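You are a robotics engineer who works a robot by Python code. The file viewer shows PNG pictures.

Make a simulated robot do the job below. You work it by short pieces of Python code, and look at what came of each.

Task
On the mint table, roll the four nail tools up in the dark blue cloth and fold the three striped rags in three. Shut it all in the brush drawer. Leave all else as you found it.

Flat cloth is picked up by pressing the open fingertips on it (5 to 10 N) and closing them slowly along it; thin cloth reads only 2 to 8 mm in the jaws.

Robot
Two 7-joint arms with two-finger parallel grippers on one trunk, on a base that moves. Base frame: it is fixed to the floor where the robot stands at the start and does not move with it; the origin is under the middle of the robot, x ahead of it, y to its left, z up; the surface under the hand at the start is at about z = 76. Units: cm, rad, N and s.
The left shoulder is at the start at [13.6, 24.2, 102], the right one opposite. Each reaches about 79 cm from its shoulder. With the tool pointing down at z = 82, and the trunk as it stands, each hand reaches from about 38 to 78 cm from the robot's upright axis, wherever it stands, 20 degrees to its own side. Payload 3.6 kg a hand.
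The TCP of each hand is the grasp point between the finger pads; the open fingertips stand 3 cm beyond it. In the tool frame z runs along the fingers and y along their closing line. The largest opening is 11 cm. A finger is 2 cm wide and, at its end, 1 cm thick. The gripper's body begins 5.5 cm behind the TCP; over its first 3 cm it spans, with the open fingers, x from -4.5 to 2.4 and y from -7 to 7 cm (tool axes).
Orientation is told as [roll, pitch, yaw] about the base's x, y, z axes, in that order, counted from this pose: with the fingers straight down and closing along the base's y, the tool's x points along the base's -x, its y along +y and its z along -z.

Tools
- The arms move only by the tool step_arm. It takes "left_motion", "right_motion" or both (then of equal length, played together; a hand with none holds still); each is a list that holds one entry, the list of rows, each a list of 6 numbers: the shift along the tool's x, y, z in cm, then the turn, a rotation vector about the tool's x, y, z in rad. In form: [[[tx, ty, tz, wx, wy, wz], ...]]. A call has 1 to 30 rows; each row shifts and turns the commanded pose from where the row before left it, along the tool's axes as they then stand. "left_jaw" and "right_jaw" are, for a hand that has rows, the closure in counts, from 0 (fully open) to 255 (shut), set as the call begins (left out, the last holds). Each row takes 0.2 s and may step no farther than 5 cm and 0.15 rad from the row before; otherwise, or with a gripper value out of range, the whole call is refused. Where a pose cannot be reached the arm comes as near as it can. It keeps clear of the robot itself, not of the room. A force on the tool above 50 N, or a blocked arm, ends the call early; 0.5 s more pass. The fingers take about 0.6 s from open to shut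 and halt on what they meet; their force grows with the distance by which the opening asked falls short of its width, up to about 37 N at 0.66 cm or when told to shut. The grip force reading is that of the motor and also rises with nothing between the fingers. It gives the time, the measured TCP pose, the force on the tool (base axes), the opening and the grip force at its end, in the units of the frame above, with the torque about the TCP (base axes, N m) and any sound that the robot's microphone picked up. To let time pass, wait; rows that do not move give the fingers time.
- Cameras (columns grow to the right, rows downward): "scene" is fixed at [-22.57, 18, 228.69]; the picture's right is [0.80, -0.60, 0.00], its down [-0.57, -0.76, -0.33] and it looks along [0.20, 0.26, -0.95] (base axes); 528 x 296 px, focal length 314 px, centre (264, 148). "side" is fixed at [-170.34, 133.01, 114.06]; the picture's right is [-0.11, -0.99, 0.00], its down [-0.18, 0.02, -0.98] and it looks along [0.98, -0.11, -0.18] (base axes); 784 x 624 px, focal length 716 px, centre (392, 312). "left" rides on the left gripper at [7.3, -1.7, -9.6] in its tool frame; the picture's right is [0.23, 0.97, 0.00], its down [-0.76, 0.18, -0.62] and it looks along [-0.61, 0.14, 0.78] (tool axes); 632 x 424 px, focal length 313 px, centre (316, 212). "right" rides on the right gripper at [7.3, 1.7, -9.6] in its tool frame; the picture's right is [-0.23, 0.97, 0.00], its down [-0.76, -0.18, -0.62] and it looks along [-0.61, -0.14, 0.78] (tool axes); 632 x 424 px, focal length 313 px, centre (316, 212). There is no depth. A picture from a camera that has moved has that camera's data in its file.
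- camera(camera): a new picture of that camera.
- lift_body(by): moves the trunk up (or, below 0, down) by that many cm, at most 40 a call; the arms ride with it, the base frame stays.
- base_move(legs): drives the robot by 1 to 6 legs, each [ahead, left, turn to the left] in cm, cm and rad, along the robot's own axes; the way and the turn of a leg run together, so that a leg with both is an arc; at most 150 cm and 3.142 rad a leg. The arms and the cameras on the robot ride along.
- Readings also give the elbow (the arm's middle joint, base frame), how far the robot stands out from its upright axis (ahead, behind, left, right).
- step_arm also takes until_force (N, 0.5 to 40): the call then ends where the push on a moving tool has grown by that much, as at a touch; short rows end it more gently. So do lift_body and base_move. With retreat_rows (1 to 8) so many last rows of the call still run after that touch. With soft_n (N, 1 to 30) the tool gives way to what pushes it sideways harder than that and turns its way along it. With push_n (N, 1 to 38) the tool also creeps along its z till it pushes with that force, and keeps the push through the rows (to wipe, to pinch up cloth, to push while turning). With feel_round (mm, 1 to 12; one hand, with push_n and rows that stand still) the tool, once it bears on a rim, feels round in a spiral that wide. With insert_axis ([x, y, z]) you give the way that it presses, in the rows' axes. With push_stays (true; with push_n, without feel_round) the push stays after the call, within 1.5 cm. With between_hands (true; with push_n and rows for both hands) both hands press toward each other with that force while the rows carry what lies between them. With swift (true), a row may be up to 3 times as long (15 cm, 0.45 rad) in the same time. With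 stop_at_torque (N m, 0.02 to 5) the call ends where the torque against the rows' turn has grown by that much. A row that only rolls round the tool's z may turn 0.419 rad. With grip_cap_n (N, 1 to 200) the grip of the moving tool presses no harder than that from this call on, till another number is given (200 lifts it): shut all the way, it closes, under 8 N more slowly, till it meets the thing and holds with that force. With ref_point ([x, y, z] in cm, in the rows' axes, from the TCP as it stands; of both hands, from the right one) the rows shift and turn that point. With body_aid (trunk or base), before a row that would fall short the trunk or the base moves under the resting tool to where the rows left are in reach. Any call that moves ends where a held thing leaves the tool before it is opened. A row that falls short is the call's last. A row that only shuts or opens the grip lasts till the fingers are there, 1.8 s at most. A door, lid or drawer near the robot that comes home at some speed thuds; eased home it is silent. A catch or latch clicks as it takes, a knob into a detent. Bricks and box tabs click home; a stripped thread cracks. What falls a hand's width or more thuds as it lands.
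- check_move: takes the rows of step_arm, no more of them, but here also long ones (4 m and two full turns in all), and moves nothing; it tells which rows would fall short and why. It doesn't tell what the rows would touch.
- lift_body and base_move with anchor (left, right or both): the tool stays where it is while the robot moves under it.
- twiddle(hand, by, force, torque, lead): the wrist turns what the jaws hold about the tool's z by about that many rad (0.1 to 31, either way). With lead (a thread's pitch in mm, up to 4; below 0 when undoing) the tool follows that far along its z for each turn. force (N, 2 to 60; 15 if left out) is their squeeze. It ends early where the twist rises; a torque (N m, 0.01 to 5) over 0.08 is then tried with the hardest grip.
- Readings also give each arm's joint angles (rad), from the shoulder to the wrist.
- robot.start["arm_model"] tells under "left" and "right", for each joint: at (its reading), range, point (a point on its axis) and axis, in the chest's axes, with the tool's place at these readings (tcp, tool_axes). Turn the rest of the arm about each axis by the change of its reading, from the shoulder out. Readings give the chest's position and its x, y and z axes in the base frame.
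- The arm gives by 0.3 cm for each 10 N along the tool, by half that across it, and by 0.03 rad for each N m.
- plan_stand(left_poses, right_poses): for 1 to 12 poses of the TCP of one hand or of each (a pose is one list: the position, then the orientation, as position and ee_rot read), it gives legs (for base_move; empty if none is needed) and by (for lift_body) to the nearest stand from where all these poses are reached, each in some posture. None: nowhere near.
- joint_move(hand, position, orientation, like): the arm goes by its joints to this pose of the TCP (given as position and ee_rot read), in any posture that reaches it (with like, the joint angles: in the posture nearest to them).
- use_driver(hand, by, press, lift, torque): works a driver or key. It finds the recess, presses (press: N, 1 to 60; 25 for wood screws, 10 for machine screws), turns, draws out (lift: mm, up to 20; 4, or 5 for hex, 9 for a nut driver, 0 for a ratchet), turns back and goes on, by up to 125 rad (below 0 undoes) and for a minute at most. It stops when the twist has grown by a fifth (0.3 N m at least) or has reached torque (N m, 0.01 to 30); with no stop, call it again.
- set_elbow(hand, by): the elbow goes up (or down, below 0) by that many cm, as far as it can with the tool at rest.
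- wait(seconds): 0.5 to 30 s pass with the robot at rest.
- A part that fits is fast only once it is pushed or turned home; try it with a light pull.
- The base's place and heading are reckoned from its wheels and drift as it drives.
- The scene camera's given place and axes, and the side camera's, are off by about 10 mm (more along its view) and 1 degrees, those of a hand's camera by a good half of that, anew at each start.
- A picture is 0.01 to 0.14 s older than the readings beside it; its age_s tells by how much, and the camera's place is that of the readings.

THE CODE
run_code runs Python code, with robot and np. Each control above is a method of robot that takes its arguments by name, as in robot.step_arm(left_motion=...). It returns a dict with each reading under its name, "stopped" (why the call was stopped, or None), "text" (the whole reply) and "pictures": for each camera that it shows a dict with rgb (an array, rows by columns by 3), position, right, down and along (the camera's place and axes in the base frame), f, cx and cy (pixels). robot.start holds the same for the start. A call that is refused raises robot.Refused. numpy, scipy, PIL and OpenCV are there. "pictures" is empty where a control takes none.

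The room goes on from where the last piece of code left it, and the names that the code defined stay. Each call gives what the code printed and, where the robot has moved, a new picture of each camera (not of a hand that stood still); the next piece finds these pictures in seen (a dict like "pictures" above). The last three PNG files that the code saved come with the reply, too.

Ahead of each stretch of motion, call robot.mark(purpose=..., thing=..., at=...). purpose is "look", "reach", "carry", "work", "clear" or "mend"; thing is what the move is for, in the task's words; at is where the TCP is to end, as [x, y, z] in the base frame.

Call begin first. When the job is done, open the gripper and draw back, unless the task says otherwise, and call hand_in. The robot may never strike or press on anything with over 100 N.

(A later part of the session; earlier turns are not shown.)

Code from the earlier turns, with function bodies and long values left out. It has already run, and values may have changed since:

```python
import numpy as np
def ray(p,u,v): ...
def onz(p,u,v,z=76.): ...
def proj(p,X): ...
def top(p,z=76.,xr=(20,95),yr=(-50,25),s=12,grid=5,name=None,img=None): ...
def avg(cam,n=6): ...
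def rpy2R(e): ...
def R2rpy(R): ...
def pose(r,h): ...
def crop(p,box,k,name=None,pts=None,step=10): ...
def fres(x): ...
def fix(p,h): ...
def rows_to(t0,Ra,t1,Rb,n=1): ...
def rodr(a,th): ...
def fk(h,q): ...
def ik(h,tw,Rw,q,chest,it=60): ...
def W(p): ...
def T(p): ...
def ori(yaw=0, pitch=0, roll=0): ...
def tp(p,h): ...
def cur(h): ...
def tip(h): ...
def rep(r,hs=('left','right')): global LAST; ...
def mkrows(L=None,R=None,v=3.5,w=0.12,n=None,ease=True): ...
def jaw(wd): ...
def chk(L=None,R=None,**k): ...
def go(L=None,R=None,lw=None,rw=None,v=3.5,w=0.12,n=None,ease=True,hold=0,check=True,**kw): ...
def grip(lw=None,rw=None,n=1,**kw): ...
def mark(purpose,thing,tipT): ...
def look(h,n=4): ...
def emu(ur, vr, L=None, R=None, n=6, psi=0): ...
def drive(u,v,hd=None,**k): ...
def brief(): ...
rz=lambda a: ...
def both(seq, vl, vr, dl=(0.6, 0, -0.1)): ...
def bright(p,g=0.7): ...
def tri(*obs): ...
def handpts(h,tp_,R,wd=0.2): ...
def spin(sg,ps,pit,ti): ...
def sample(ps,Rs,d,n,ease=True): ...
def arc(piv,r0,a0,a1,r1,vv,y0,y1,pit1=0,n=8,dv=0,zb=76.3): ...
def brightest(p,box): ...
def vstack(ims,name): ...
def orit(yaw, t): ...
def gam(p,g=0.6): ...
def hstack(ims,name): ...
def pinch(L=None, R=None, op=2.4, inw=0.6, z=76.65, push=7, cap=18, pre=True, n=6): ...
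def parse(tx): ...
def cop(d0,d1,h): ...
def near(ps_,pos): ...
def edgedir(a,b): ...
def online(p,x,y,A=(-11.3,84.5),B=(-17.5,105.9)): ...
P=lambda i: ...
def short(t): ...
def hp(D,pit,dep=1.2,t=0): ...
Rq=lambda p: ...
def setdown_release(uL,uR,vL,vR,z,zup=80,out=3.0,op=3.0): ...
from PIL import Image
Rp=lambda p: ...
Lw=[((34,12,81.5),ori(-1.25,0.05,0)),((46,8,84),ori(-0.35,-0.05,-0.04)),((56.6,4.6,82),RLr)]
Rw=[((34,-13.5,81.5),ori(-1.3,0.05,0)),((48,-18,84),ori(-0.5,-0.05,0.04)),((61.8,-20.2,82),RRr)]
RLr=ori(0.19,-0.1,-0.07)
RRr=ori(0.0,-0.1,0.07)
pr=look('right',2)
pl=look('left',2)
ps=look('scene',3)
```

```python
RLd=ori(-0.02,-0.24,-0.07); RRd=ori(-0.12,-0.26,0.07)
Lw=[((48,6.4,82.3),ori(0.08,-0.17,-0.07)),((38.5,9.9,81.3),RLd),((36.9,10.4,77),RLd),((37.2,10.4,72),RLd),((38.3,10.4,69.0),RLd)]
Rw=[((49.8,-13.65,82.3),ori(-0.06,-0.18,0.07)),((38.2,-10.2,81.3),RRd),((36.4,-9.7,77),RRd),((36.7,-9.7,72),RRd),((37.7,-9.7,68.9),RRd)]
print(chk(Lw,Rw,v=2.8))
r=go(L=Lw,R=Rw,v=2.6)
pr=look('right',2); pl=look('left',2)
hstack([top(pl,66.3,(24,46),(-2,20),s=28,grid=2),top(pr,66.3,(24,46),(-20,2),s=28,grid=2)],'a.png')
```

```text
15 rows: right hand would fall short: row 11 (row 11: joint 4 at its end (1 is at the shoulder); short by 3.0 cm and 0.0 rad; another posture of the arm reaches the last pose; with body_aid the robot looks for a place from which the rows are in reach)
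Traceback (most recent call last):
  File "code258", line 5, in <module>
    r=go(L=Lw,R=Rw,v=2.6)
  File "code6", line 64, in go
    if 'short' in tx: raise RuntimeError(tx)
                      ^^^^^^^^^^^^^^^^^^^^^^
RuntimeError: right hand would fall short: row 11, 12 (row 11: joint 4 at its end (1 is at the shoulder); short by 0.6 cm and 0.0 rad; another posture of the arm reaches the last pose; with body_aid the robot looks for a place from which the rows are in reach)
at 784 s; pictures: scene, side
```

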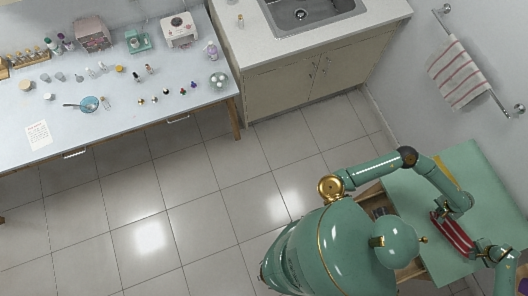

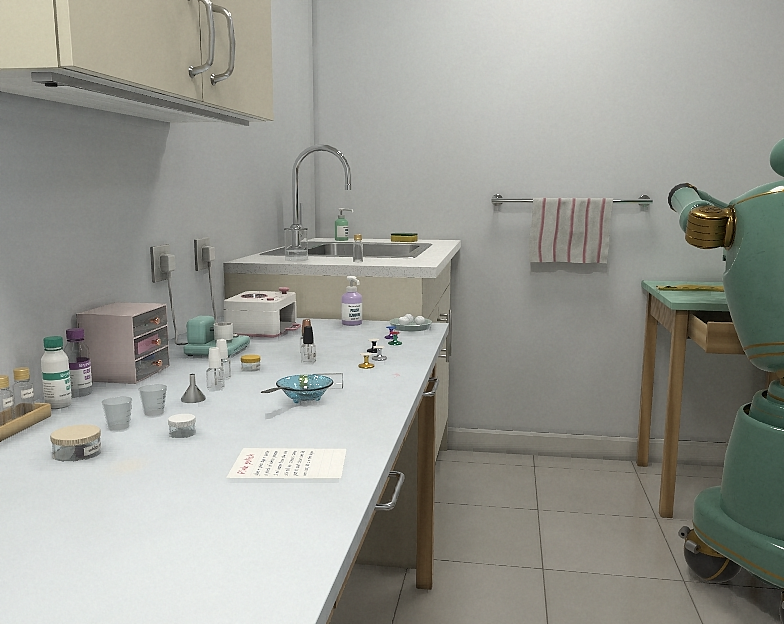

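```python
Lw=[((48,6.4,82.3),ori(0.08,-0.1,-0.07)),((38.5,9.9,81.0),ori(-0.02,-0.1,-0.07)),((36.9,10.4,77),ori(-0.02,-0.13,-0.07)),((37.2,10.4,72),ori(-0.02,-0.2,-0.07)),((38.3,10.4,69.0),RLd)]
Rw=[((49.8,-13.65,82.3),ori(-0.06,-0.1,0.07)),((38.2,-10.2,81.0),ori(-0.12,-0.1,0.07)),((36.4,-9.7,77),ori(-0.12,-0.13,0.07)),((36.7,-9.7,72),ori(-0.12,-0.21,0.07)),((37.7,-9.7,68.9),RRd)]
print(chk(Lw,Rw,v=2.6))
r=go(L=Lw,R=Rw,v=2.6)
pr=look('right',2); pl=look('left',2)
hstack([top(pl,66.3,(24,46),(-2,20),s=28,grid=2),top(pr,66.3,(24,46),(-20,2),s=28,grid=2)],'a.png')
```

```text
16 rows: every row is in reach
t=787.6 stopped=None
 left: tcp[37.56, 10.55, 71.73] tip[38.28, 10.34, 68.82] rpy[-0.07, -0.24, -0.0] F[0.2, 0.1, 0.5] w=0.4 gf=18.3 q[2.1, 0.3, -2.3, 2.3, 1.4, -1.2, 2.5]
 right: tcp[36.85, -10.04, 71.88] tip[37.61, -9.85, 68.98] rpy[0.1, -0.24, -0.13] F[0.6, 0.6, 0.4] w=0.37 gf=18.6 q[2.0, 0.6, -2.2, 2.4, -2.6, 1.4, -1.4]
 {"left joints allow a turn about the tool's z of": [5.585, -0.524], "right joints allow a turn about the tool's z of": [4.887, -2.094]}
at 788 s; pictures: scene, right, left, side, a.png
```

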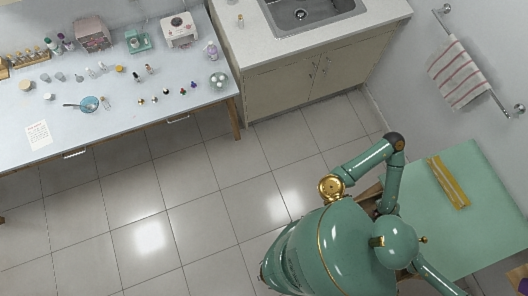

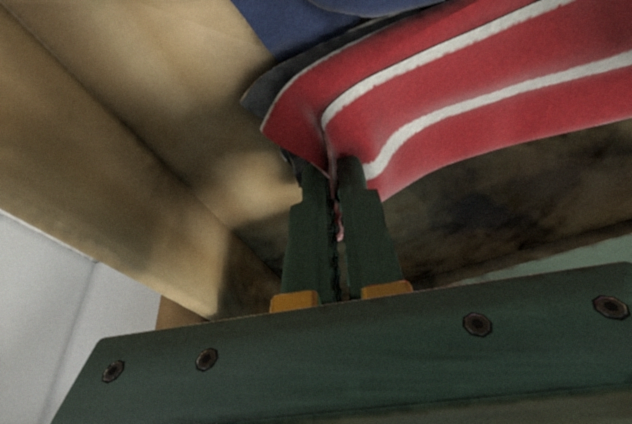

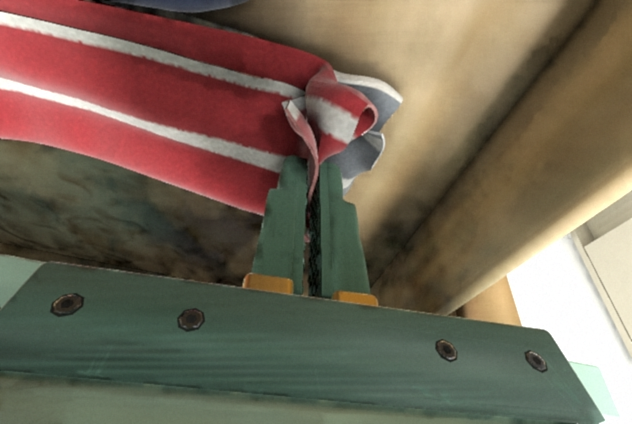

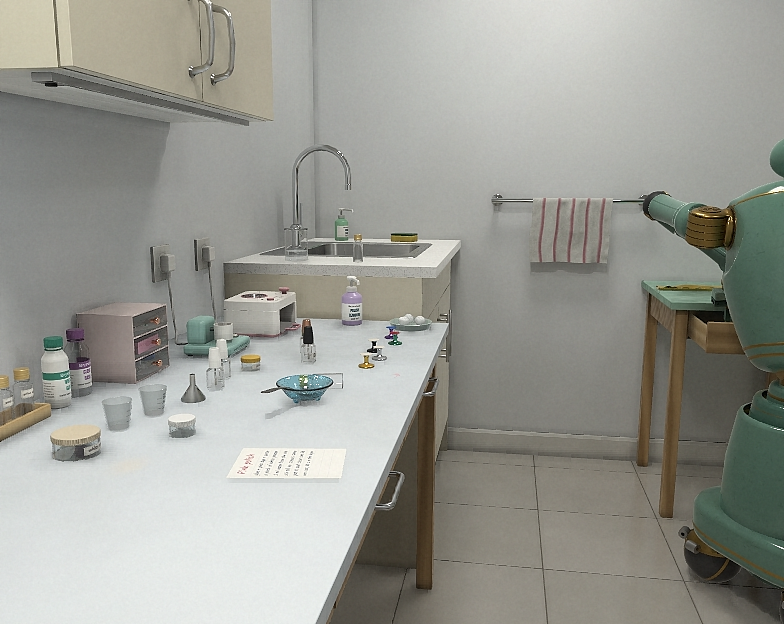

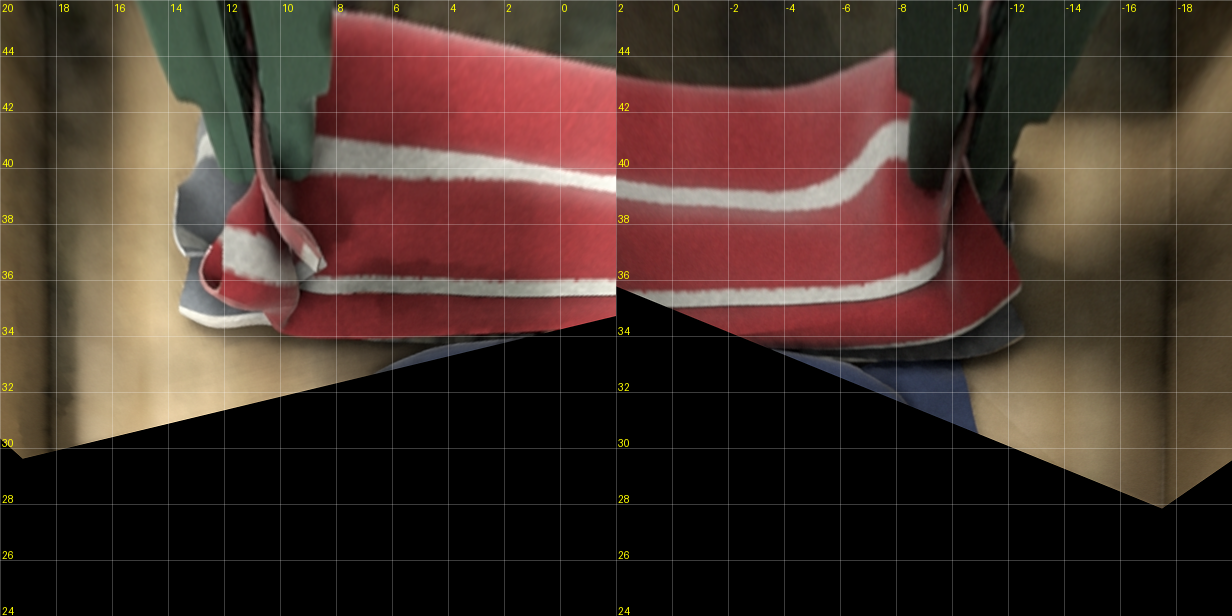

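```python
r=go(L=[((38.4,10.4,65.9),None)],R=[((37.75,-9.8,65.85),None)],v=0.7,until_force=2.5)
pr=look('right',2); pl=look('left',2)
Image.fromarray(np.hstack([pl['rgb'],pr['rgb']]).astype(np.uint8)).save('b.png')
```

```text
t=789.5 stopped=None
 left: tcp[37.73, 10.58, 68.92] tip[38.44, 10.38, 66.01] rpy[-0.07, -0.24, -0.0] F[0.1, -1.2, 1.6] w=0.4 gf=17.9 q[2.0, 0.3, -2.2, 2.2, 1.3, -1.3, 2.5]
 right: tcp[36.96, -10.0, 68.8] tip[37.72, -9.81, 65.9] rpy[0.1, -0.25, -0.13] F[0.8, 0.1, 0.8] w=0.37 gf=18.7 q[2.0, 0.6, -2.2, 2.3, -2.7, 1.3, -1.4]
 {"left joints allow a turn about the tool's z of": [5.585, -0.524], "right joints allow a turn about the tool's z of": [4.712, -2.094]}
at 790 s; pictures: scene, right, left, side, b.png
```

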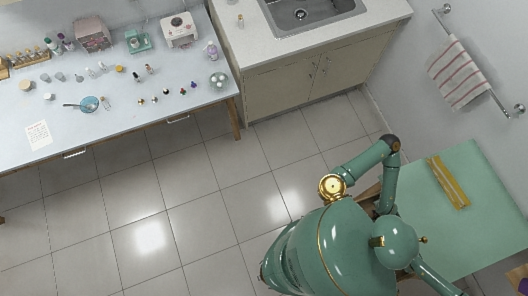

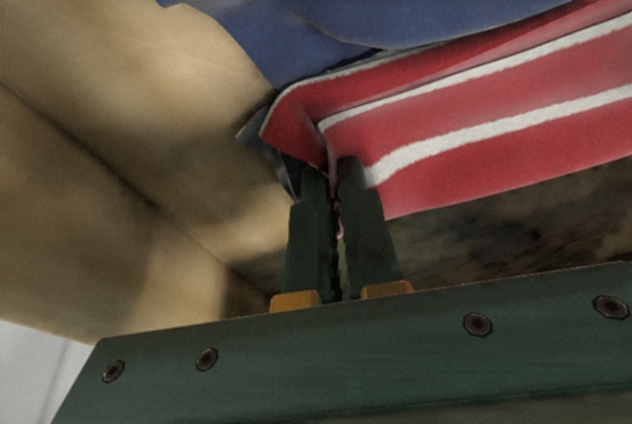

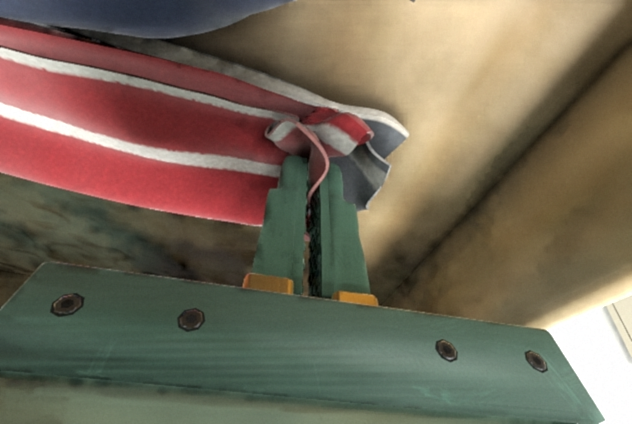

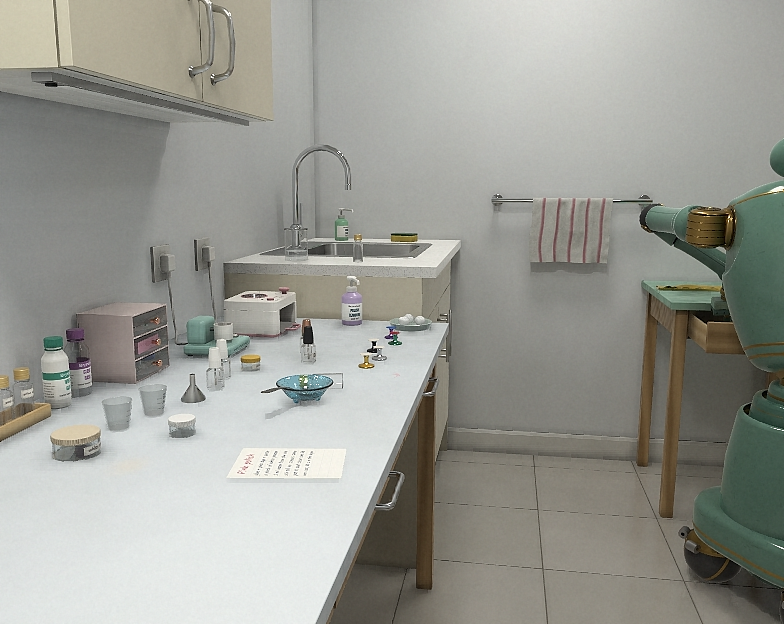

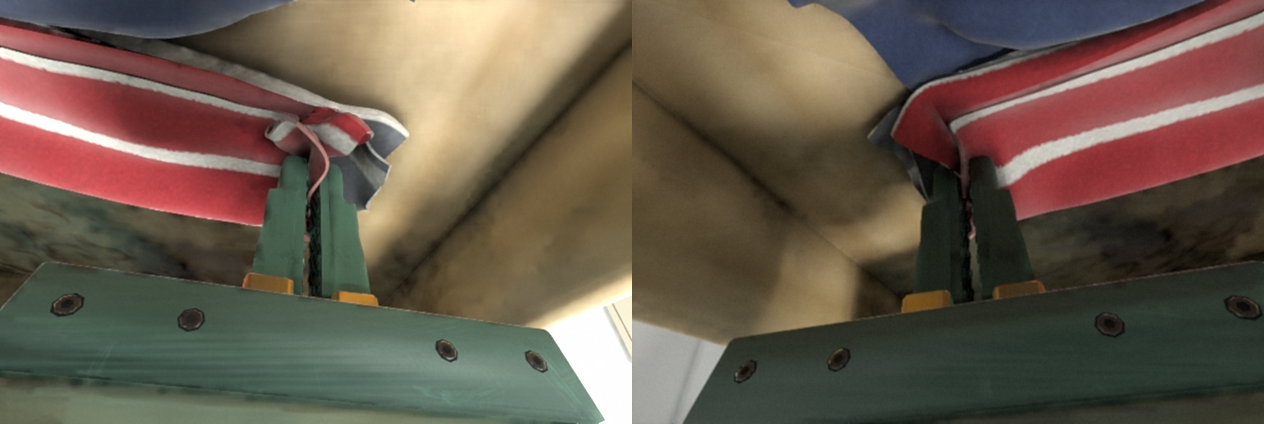

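```python
mark('clear','red striped rag',(36.8,13.5,78))
def release2(uL,uR,vL,vR,z,zup=78,out=2.7,op=3.0):
    go(L=[((uL,vL+op/2-.2,z),None)],R=[((uR,vR-op/2+.2,z-.05),None)],lw=op,rw=op,n=3,ease=False,check=False,grip_cap_n=200)
    return go(L=[((uL,vL+op/2+out,z+.1),None),((uL-1.2,vL+op/2+out-.1,z+5),ori(0,-0.2,-0.07)),((uL-1.2,vL+3.2,zup),ori(0,-0.1,-0.07))],
              R=[((uR,vR-op/2-out,z+.05),None),((uR-1.2,vR-op/2-out,z+5),ori(-0.08,-0.2,0.07)),((uR-1.0,vR-3.2,zup),ori(-0.05,-0.1,0.07))],v=2.0)
r=release2(38.45,37.75,10.4,-9.8,66.8)
pr=look('right',2); pl=look('left',2)
hstack([top(pl,66.5,(24,46),(-6,20),s=26,grid=2),top(pr,66.5,(24,46),(-20,6),s=26,grid=2)],'a.png')
```

```text
t=790.7 stopped=None
 left: tcp[37.73, 11.92, 69.65] tip[38.46, 11.7, 66.75] rpy[-0.07, -0.25, -0.0] F[0.1, -0.4, 0.0] w=3.01 gf=0.0 q[2.0, 0.4, -2.2, 2.3, 1.3, -1.3, 2.4]
 right: tcp[37.04, -11.27, 69.63] tip[37.79, -11.08, 66.73] rpy[0.1, -0.24, -0.14] F[0.8, 0.1, 0.2] w=3.07 gf=0.1 q[2.0, 0.6, -2.3, 2.4, -2.7, 1.3, -1.4]
 {"left joints allow a turn about the tool's z of": [5.585, -0.698], "right joints allow a turn about the tool's z of": [4.712, -1.92]}
t=793.2 stopped=None
 left: tcp[36.94, 13.76, 81.02] tip[37.24, 13.55, 78.04] rpy[-0.07, -0.1, 0.01] F[0.4, 0.0, -0.2] w=3.01 gf=0.1 q[2.3, 0.6, -2.1, 2.4, 1.9, -1.3, 2.1]
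 right: tcp[36.41, -13.28, 80.98] tip[36.72, -13.06, 78.0] rpy[0.08, -0.1, -0.05] F[0.5, 0.2, 0.2] w=3.07 gf=0.1 q[2.4, 0.8, -2.2, 2.5, -2.0, 1.3, -1.8]
 {"left joints allow a turn about the tool's z of": [5.76, -0.873], "right joints allow a turn about the tool's z of": [5.585, -1.396]}
at 793 s; pictures: scene, right, left, side, a.png
```

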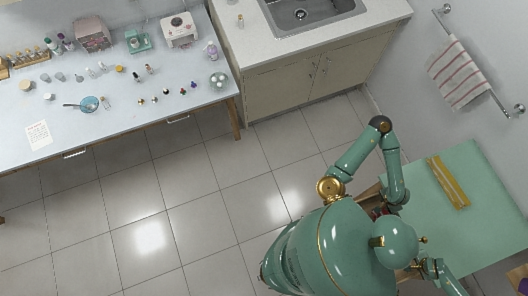

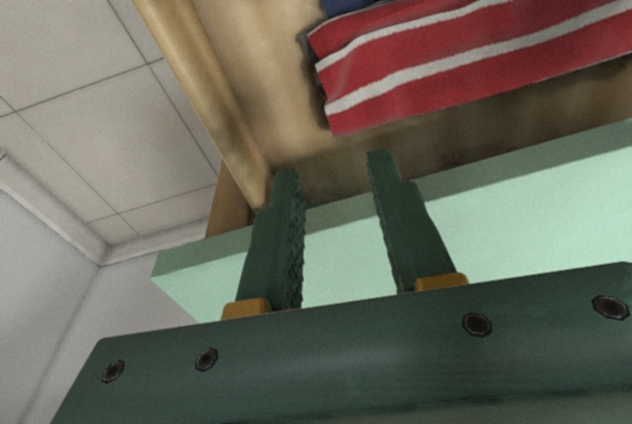

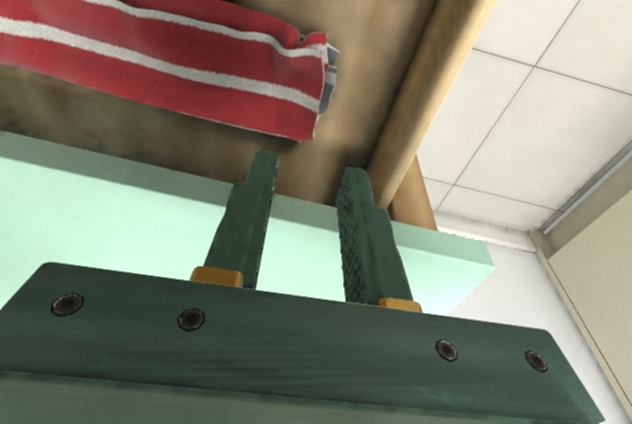

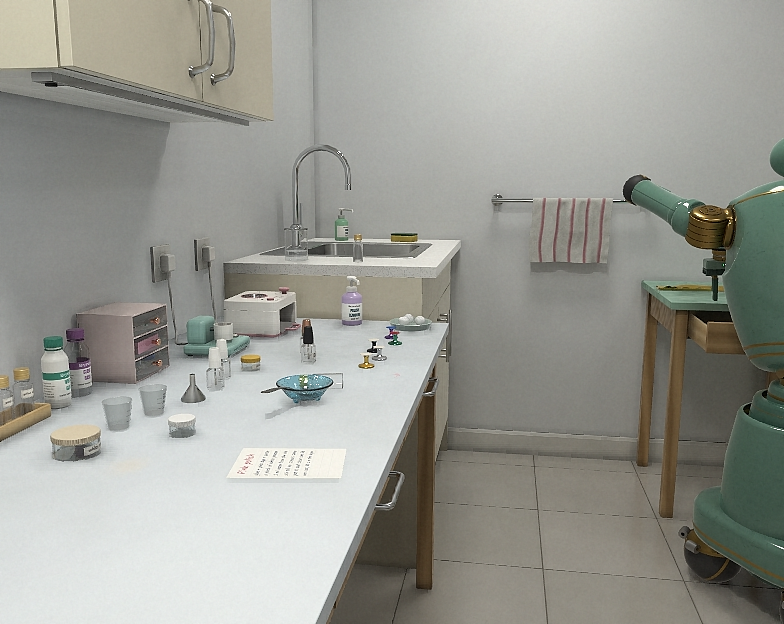

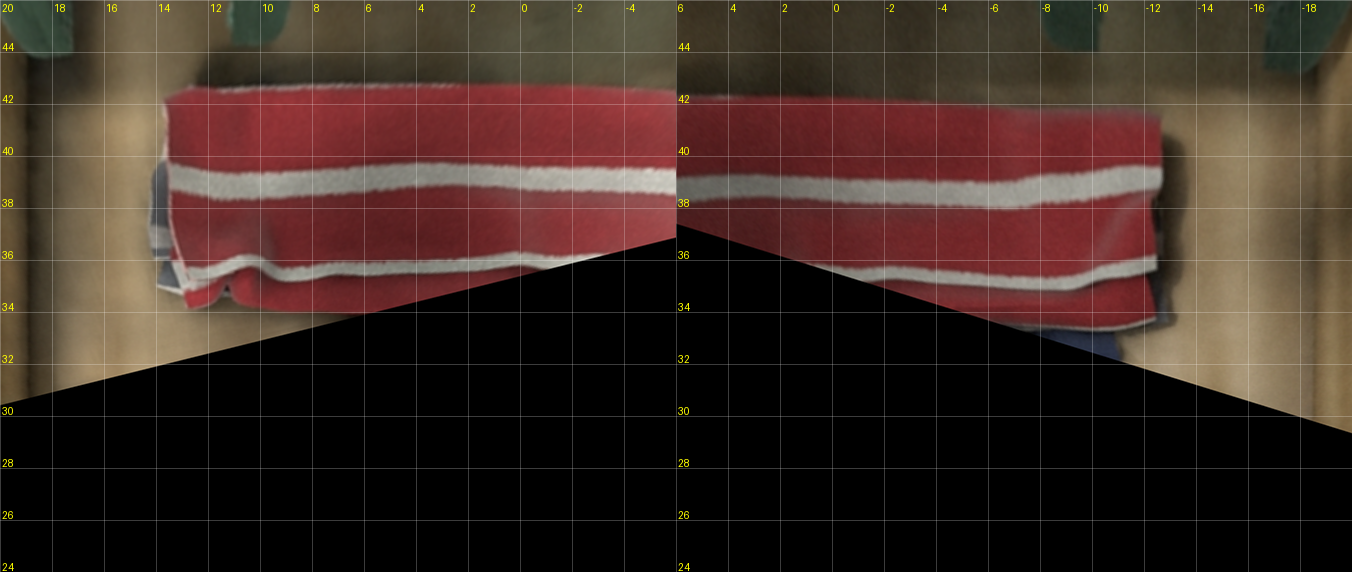

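```python
RLy=ori(0.03,-0.35,-0.07); RRy=ori(0.0,-0.35,0.07)
Lw=[((40,15,82.5),ori(0,-0.1,-0.07)),((56,20.5,84),ori(0,-0.2,-0.07)),((70.6,24.6,81.5),RLy)]
Rw=[((39.5,-11.5,82.5),ori(-0.05,-0.1,0.07)),((56,-5,84),ori(-0.03,-0.2,0.07)),((71.6,0.4,81.5),RRy)]
print(chk(Lw+[((71.2,24.6,76.4),RLy)],Rw+[((72.2,0.4,76.4),RRy),],v=3.4))
mark('reach','yellow striped rag',(71.2,24.6,76.8))
r=go(L=Lw,R=Rw,lw=4.2,rw=4.2,v=3.4)
pr=look('right',3); pl=look('left',3)
hstack([top(pl,76.7,(62,82),(12,32),s=30,grid=2),top(pr,76.7,(62,82),(-8,12),s=30,grid=2)],'a.png')
```

```text
15 rows: every row is in reach
t=796.2 stopped=None
 left: tcp[69.62, 24.69, 84.1] tip[70.63, 24.48, 81.28] rpy[-0.09, -0.34, 0.06] F[0.4, 0.2, -0.4] w=4.19 gf=0.1 q[2.1, 0.5, -1.9, 1.2, 2.0, -1.3, 1.1]
 right: tcp[70.56, 0.19, 84.29] tip[71.57, 0.38, 81.47] rpy[0.07, -0.34, -0.03] F[1.0, 0.2, -0.2] w=4.19 gf=0.0 q[2.1, -0.0, -2.0, 0.7, -1.7, 1.3, -2.7]
 {"left joints allow a turn about the tool's z of": [4.014, -2.269], "right joints allow a turn about the tool's z of": [5.76, -0.175]}
at 796 s; pictures: scene, right, left, side, a.png
```

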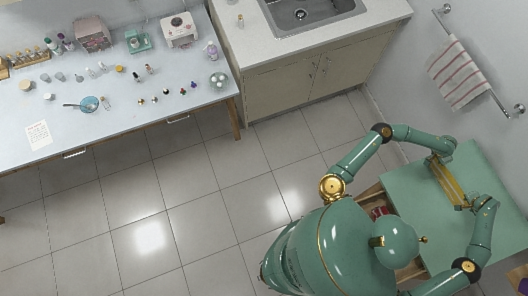

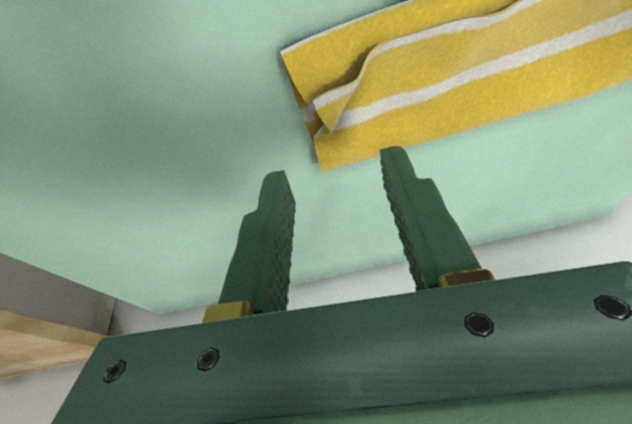

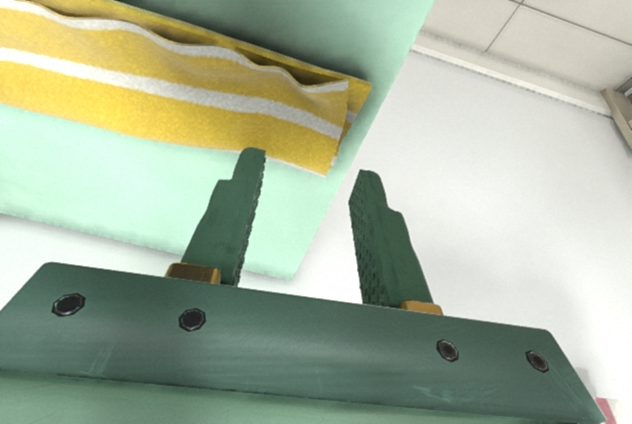

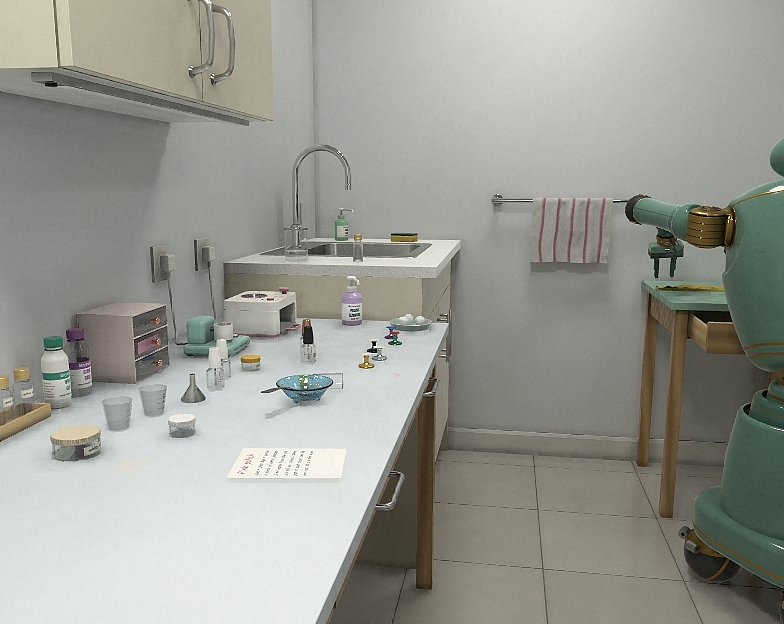

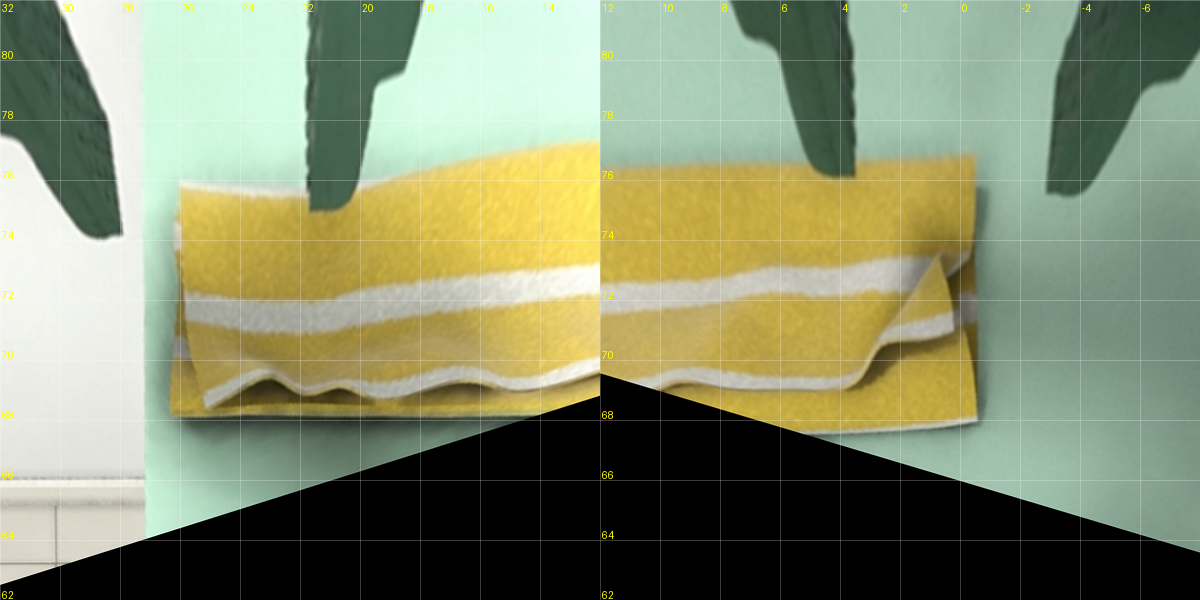

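```python
RLy=ori(0.02,-0.25,-0.07); RRy=ori(0.0,-0.3,0.07)
print(chk([((72.2,24.8,76.4),RLy)],[((72.6,0.85,76.4),RRy)]))
r=pinch(L=((72.2,24.75),RLy,(0,-1)),R=((72.6,0.85),RRy,(0,1)),op=4.2,inw=1.8,z=77.05,push=8,cap=20)
pr=look('right',2); pl=look('left',2)
Image.fromarray(np.hstack([pl['rgb'],pr['rgb']]).astype(np.uint8)).save('b.png')
```

```text
2 rows: every row is in reach
t=797.4 stopped=None
 left: tcp[71.53, 24.95, 80.05] tip[72.27, 24.75, 77.15] rpy[-0.08, -0.25, 0.04] F[0.4, -0.5, 0.3] w=4.19 gf=0.0 q[1.9, 0.4, -1.9, 0.8, 2.1, -1.4, 0.9]
 right: tcp[71.76, 0.58, 79.9] tip[72.66, 0.78, 77.04] rpy[0.07, -0.3, -0.02] F[0.6, 0.2, 0.3] w=4.19 gf=0.1 q[1.9, -0.2, -2.0, 0.4, -1.7, 1.3, -3.0]
 {"left joints allow a turn about the tool's z of": [3.84, -2.269], "right joints allow a turn about the tool's z of": [6.109, 0.0]}
t=798.4 stopped=None
 left: tcp[71.6, 24.9, 79.61] tip[72.35, 24.71, 76.71] rpy[-0.07, -0.25, 0.04] F[-2.7, 0.5, 5.9] w=4.19 gf=0.1 q[1.9, 0.4, -1.8, 0.8, 2.1, -1.3, 0.9]
 right: tcp[71.86, 0.58, 79.58] tip[72.77, 0.77, 76.73] rpy[0.07, -0.31, -0.02] F[-0.6, -1.4, 7.1] w=4.19 gf=0.1 q[1.9, -0.2, -2.0, 0.2, -1.7, 1.4, -3.0]
 {'left_mean force': [-0.83, 0.52, 2.77], 'right_mean force': [0.16, -0.77, 2.99], "left joints allow a turn about the tool's z of": [3.84, -2.269], "right joints allow a turn about the tool's z of": [6.109, 0.0]}
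t=800.6 stopped=None
 left: tcp[71.64, 23.89, 79.67] tip[72.4, 23.68, 76.78] rpy[-0.08, -0.25, 0.04] F[0.4, -2.4, 5.6] w=0.9 gf=19.9 q[1.9, 0.3, -1.8, 0.8, 2.1, -1.3, 0.9]
 right: tcp[71.76, 1.28, 79.59] tip[72.69, 1.48, 76.74] rpy[0.07, -0.31, -0.02] F[0.6, 2.6, 7.3] w=0.31 gf=33.2 q[1.9, -0.3, -2.0, 0.2, -1.7, 1.4, -3.0]
 {'right hand out of reach, approached as far as the arm can': 'row 3 (row 3: joint 7 at its end (1 is at the shoulder); short by 0.3 cm and 0.0 rad)', "left joints allow a turn about the tool's z of": [3.84, -2.269], "right joints allow a turn about the tool's z of": [0.0, 0.0]}
at 801 s; pictures: scene, right, left, side, b.png
```

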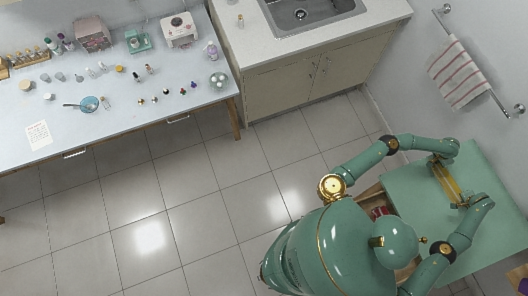

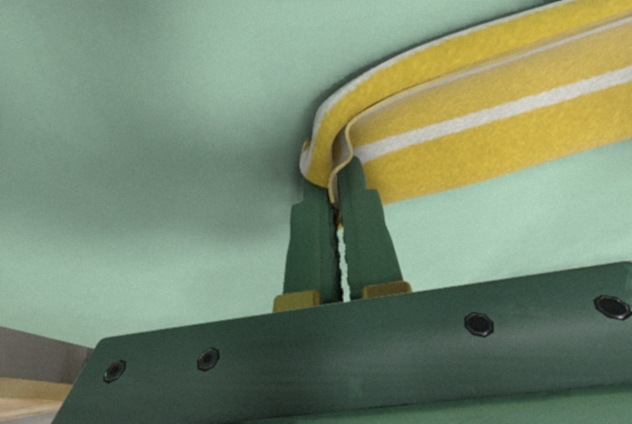

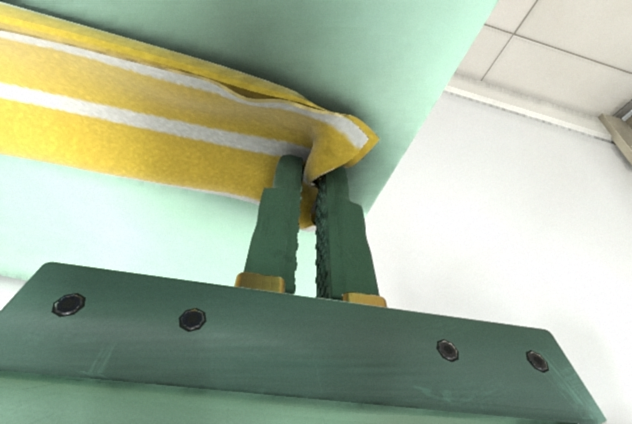

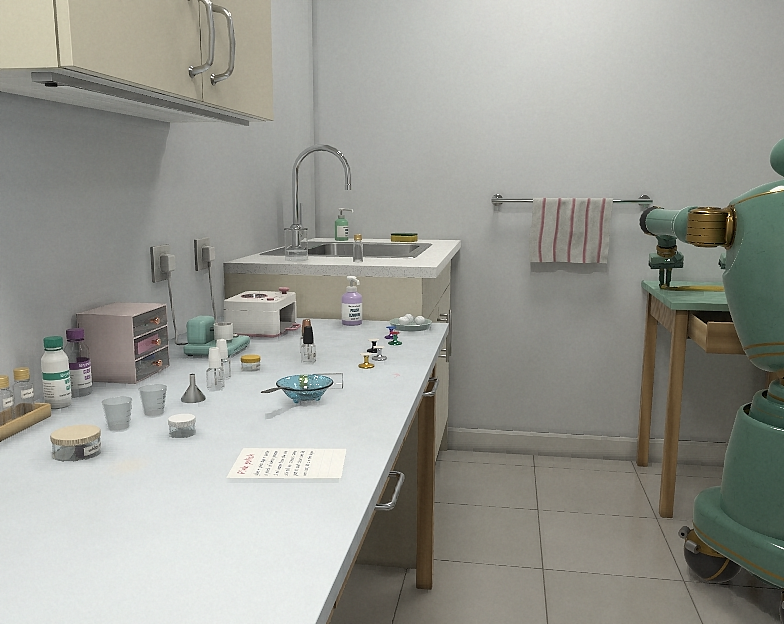

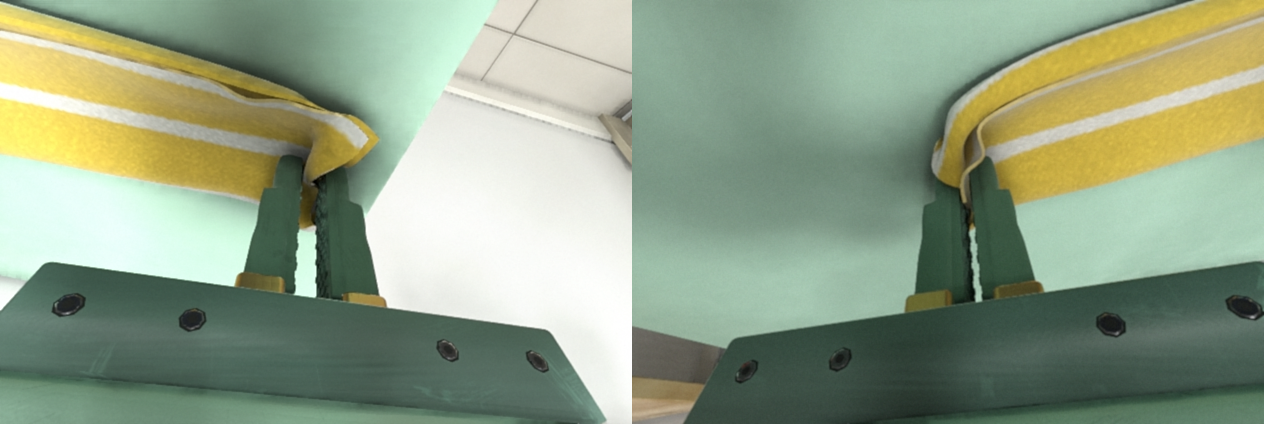

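```python
mark('carry','yellow striped rag',(38.4,11.3,67))
Lw=[((72.0,23.6,78),None),((70.2,23.2,80.8),None)]; Rw=[((72.2,1.5,78),None),((70.2,1.2,80.8),ori(-0.03,-0.3,0.07))]
print(chk(Lw,Rw,v=1.5))
r=go(L=Lw,R=Rw,v=1.5)
pr=look('right',2); pl=look('left',2)
Image.fromarray(np.hstack([pl['rgb'],pr['rgb']]).astype(np.uint8)).save('b.png')
ps=look('scene',3); top(ps,79,(56,84),(-10,32),s=16,grid=2,name='a.png')
```

```text
5 rows: every row is in reach
t=802.3 stopped=None
 left: tcp[69.52, 23.47, 83.28] tip[70.26, 23.27, 80.38] rpy[-0.08, -0.25, 0.04] F[0.3, -0.6, 0.3] w=0.87 gf=19.7 q[2.0, 0.4, -1.9, 1.0, 2.1, -1.4, 1.0]
 right: tcp[69.52, 0.99, 83.28] tip[70.37, 1.18, 80.41] rpy[0.08, -0.29, -0.05] F[0.5, 0.4, 0.2] w=0.34 gf=18.4 q[2.1, -0.1, -2.1, 0.7, -1.6, 1.3, -2.7]
 {"left joints allow a turn about the tool's z of": [4.014, -2.269], "right joints allow a turn about the tool's z of": [5.76, -0.175]}
at 802 s; pictures: scene, right, left, side, b.png, a.png
```

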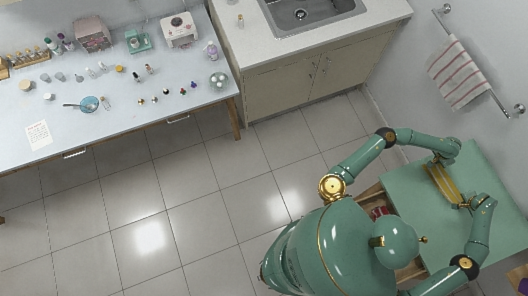

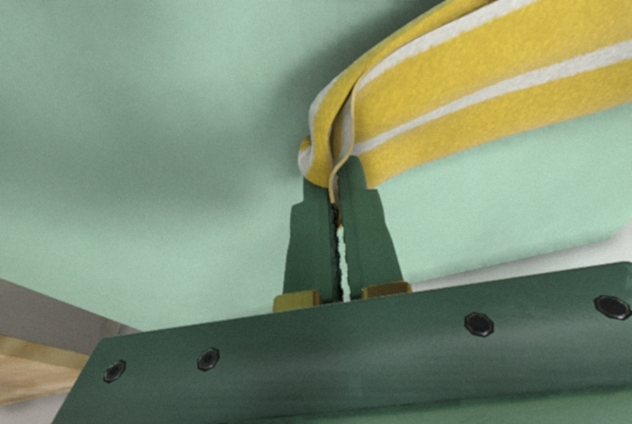

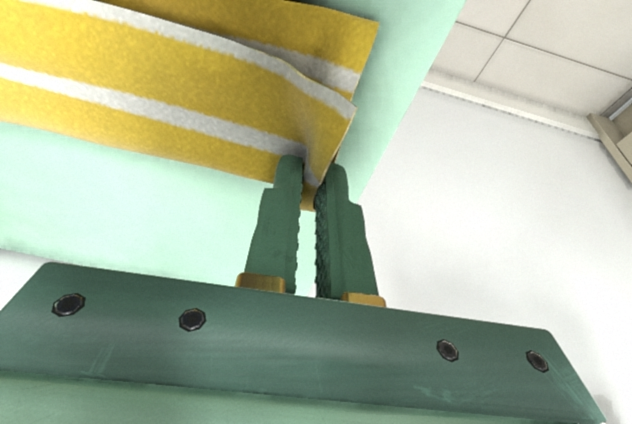

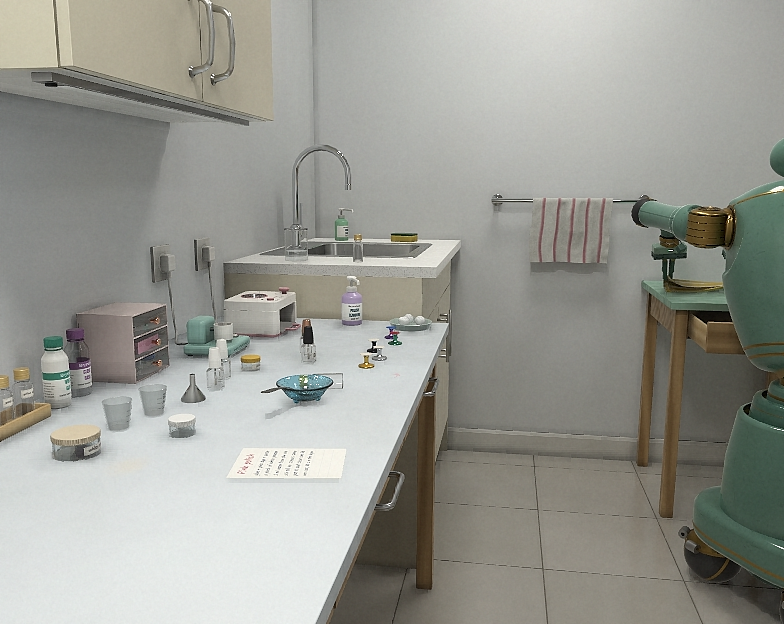

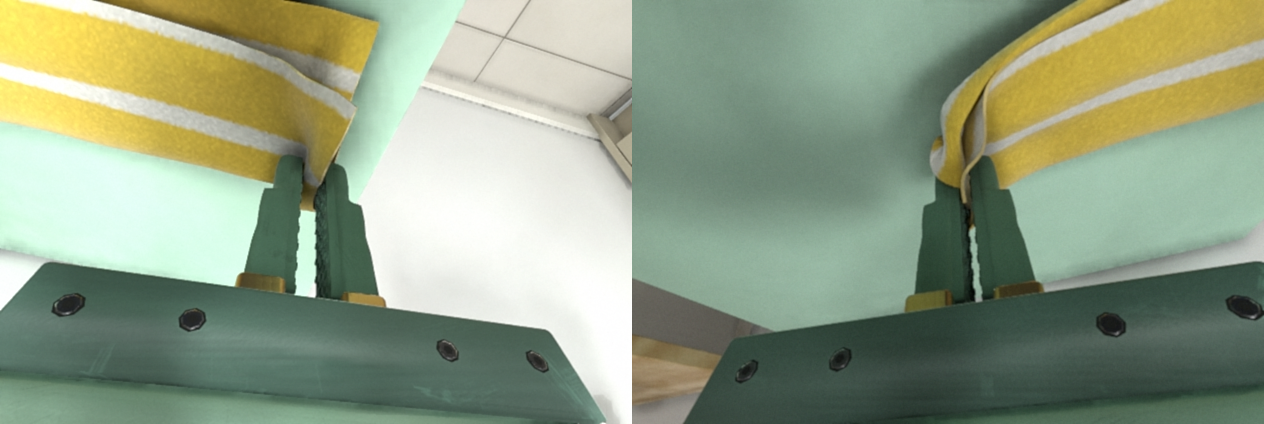

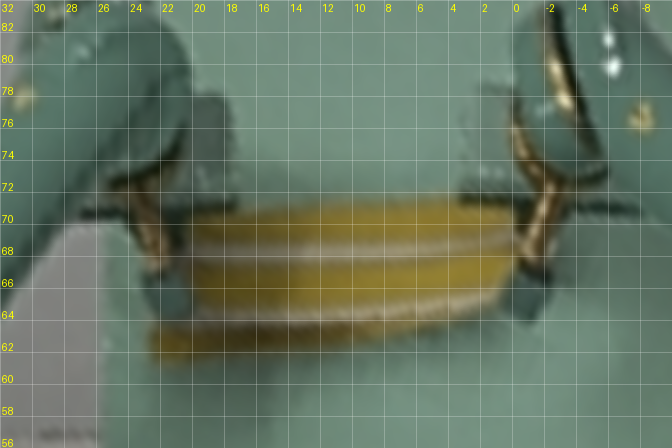

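```python
hstack([top(pl,76.6,(58,80),(10,32),s=30,grid=2),top(pl,80.4,(58,80),(10,32),s=30,grid=2)],'a.png')
pd=look('side',4); crop(pd,(640,255,740,310),10,'b.png')
```

```text
at 802 s; pictures: a.png, b.png
```

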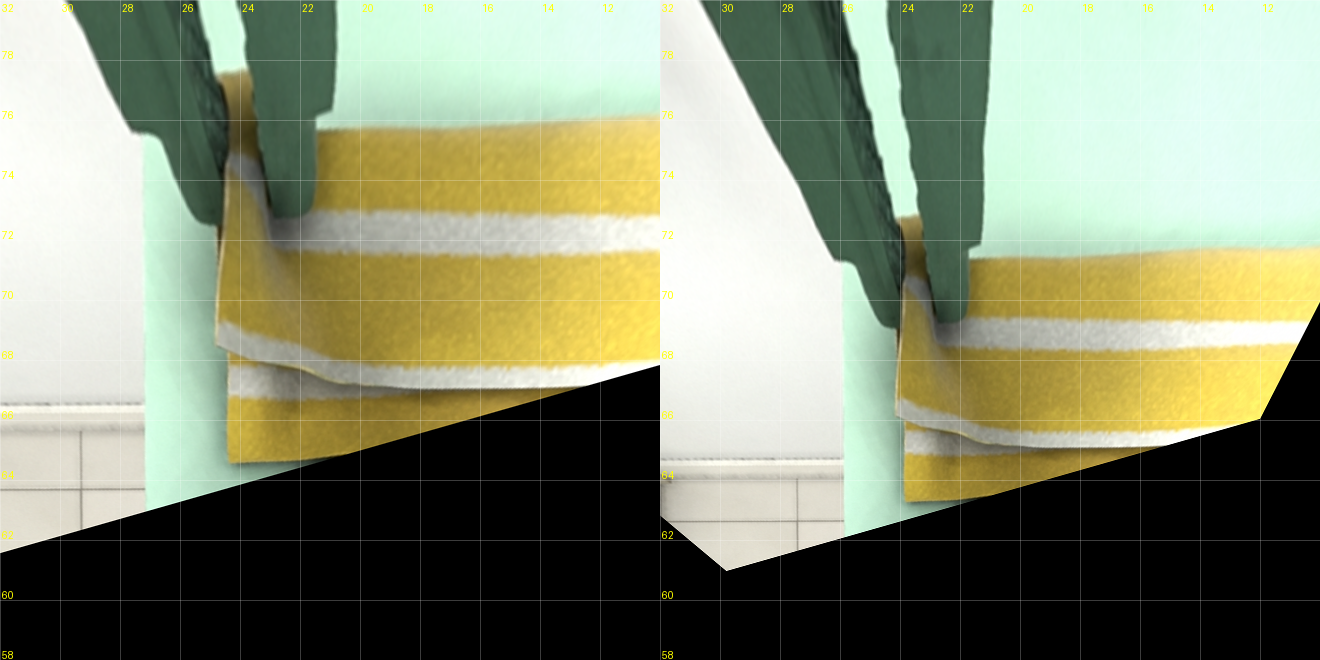

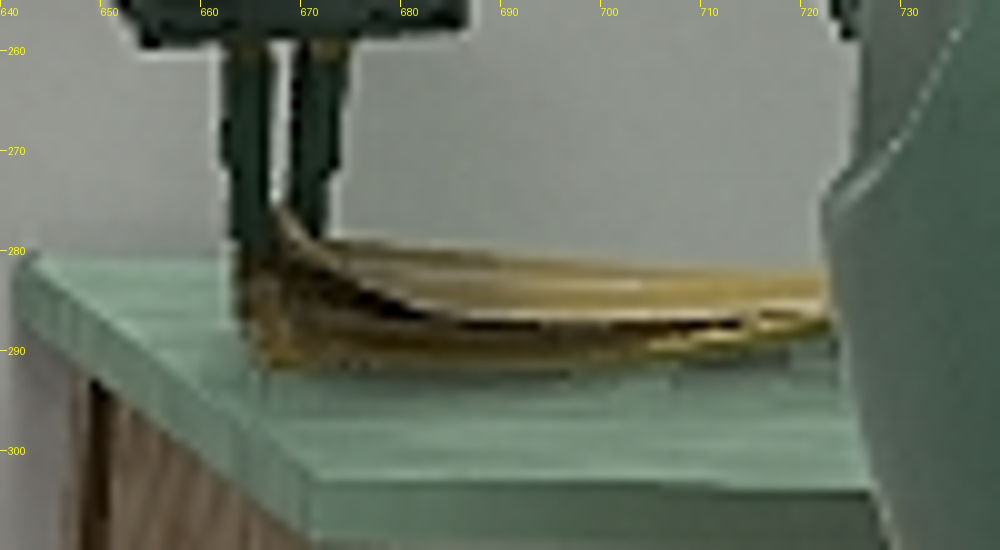

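```python
mark('mend','yellow striped rag',(69.0,23,77))
r=go(L=[((69.6,23.1,78.5),ori(0.02,-0.2,-0.07)),((69.1,23.0,77.1),ori(0.02,-0.14,-0.08))],R=[((70.1,1.0,78.7),None),((69.9,0.9,77.2),None)],v=1.0,until_force=4)
r=go(L=[((69.1,24.0,77.6),None)],lw=4.2,n=3,ease=False,check=False,grip_cap_n=200)
pl=look('left',3)
top(pl,76.7,(58,80),(10,32),s=36,grid=2,name='a.png')
```

```text
t=804.3 stopped=None
 left: tcp[68.66, 23.24, 80.09] tip[69.09, 23.01, 77.13] rpy[-0.08, -0.14, 0.03] F[-0.1, -0.0, 0.3] w=0.87 gf=19.4 q[2.0, 0.4, -1.8, 0.9, 2.2, -1.5, 1.0]
 right: tcp[69.11, 0.73, 80.13] tip[69.97, 0.93, 77.26] rpy[0.08, -0.29, -0.05] F[0.8, 0.4, 1.3] w=0.34 gf=19.7 q[2.0, -0.0, -2.1, 0.8, -1.6, 1.2, -2.7]
 {"left joints allow a turn about the tool's z of": [4.014, -2.269], "right joints allow a turn about the tool's z of": [5.585, -0.349]}
t=805.1 stopped=None
 left: tcp[68.67, 24.25, 80.47] tip[69.09, 24.03, 77.51] rpy[-0.08, -0.14, 0.03] F[0.7, -0.2, 0.2] w=4.15 gf=0.0 q[2.0, 0.4, -1.8, 0.9, 2.2, -1.5, 1.0]
 {"left joints allow a turn about the tool's z of": [4.014, -2.269]}
at 805 s; pictures: scene, right, left, side, a.png
```

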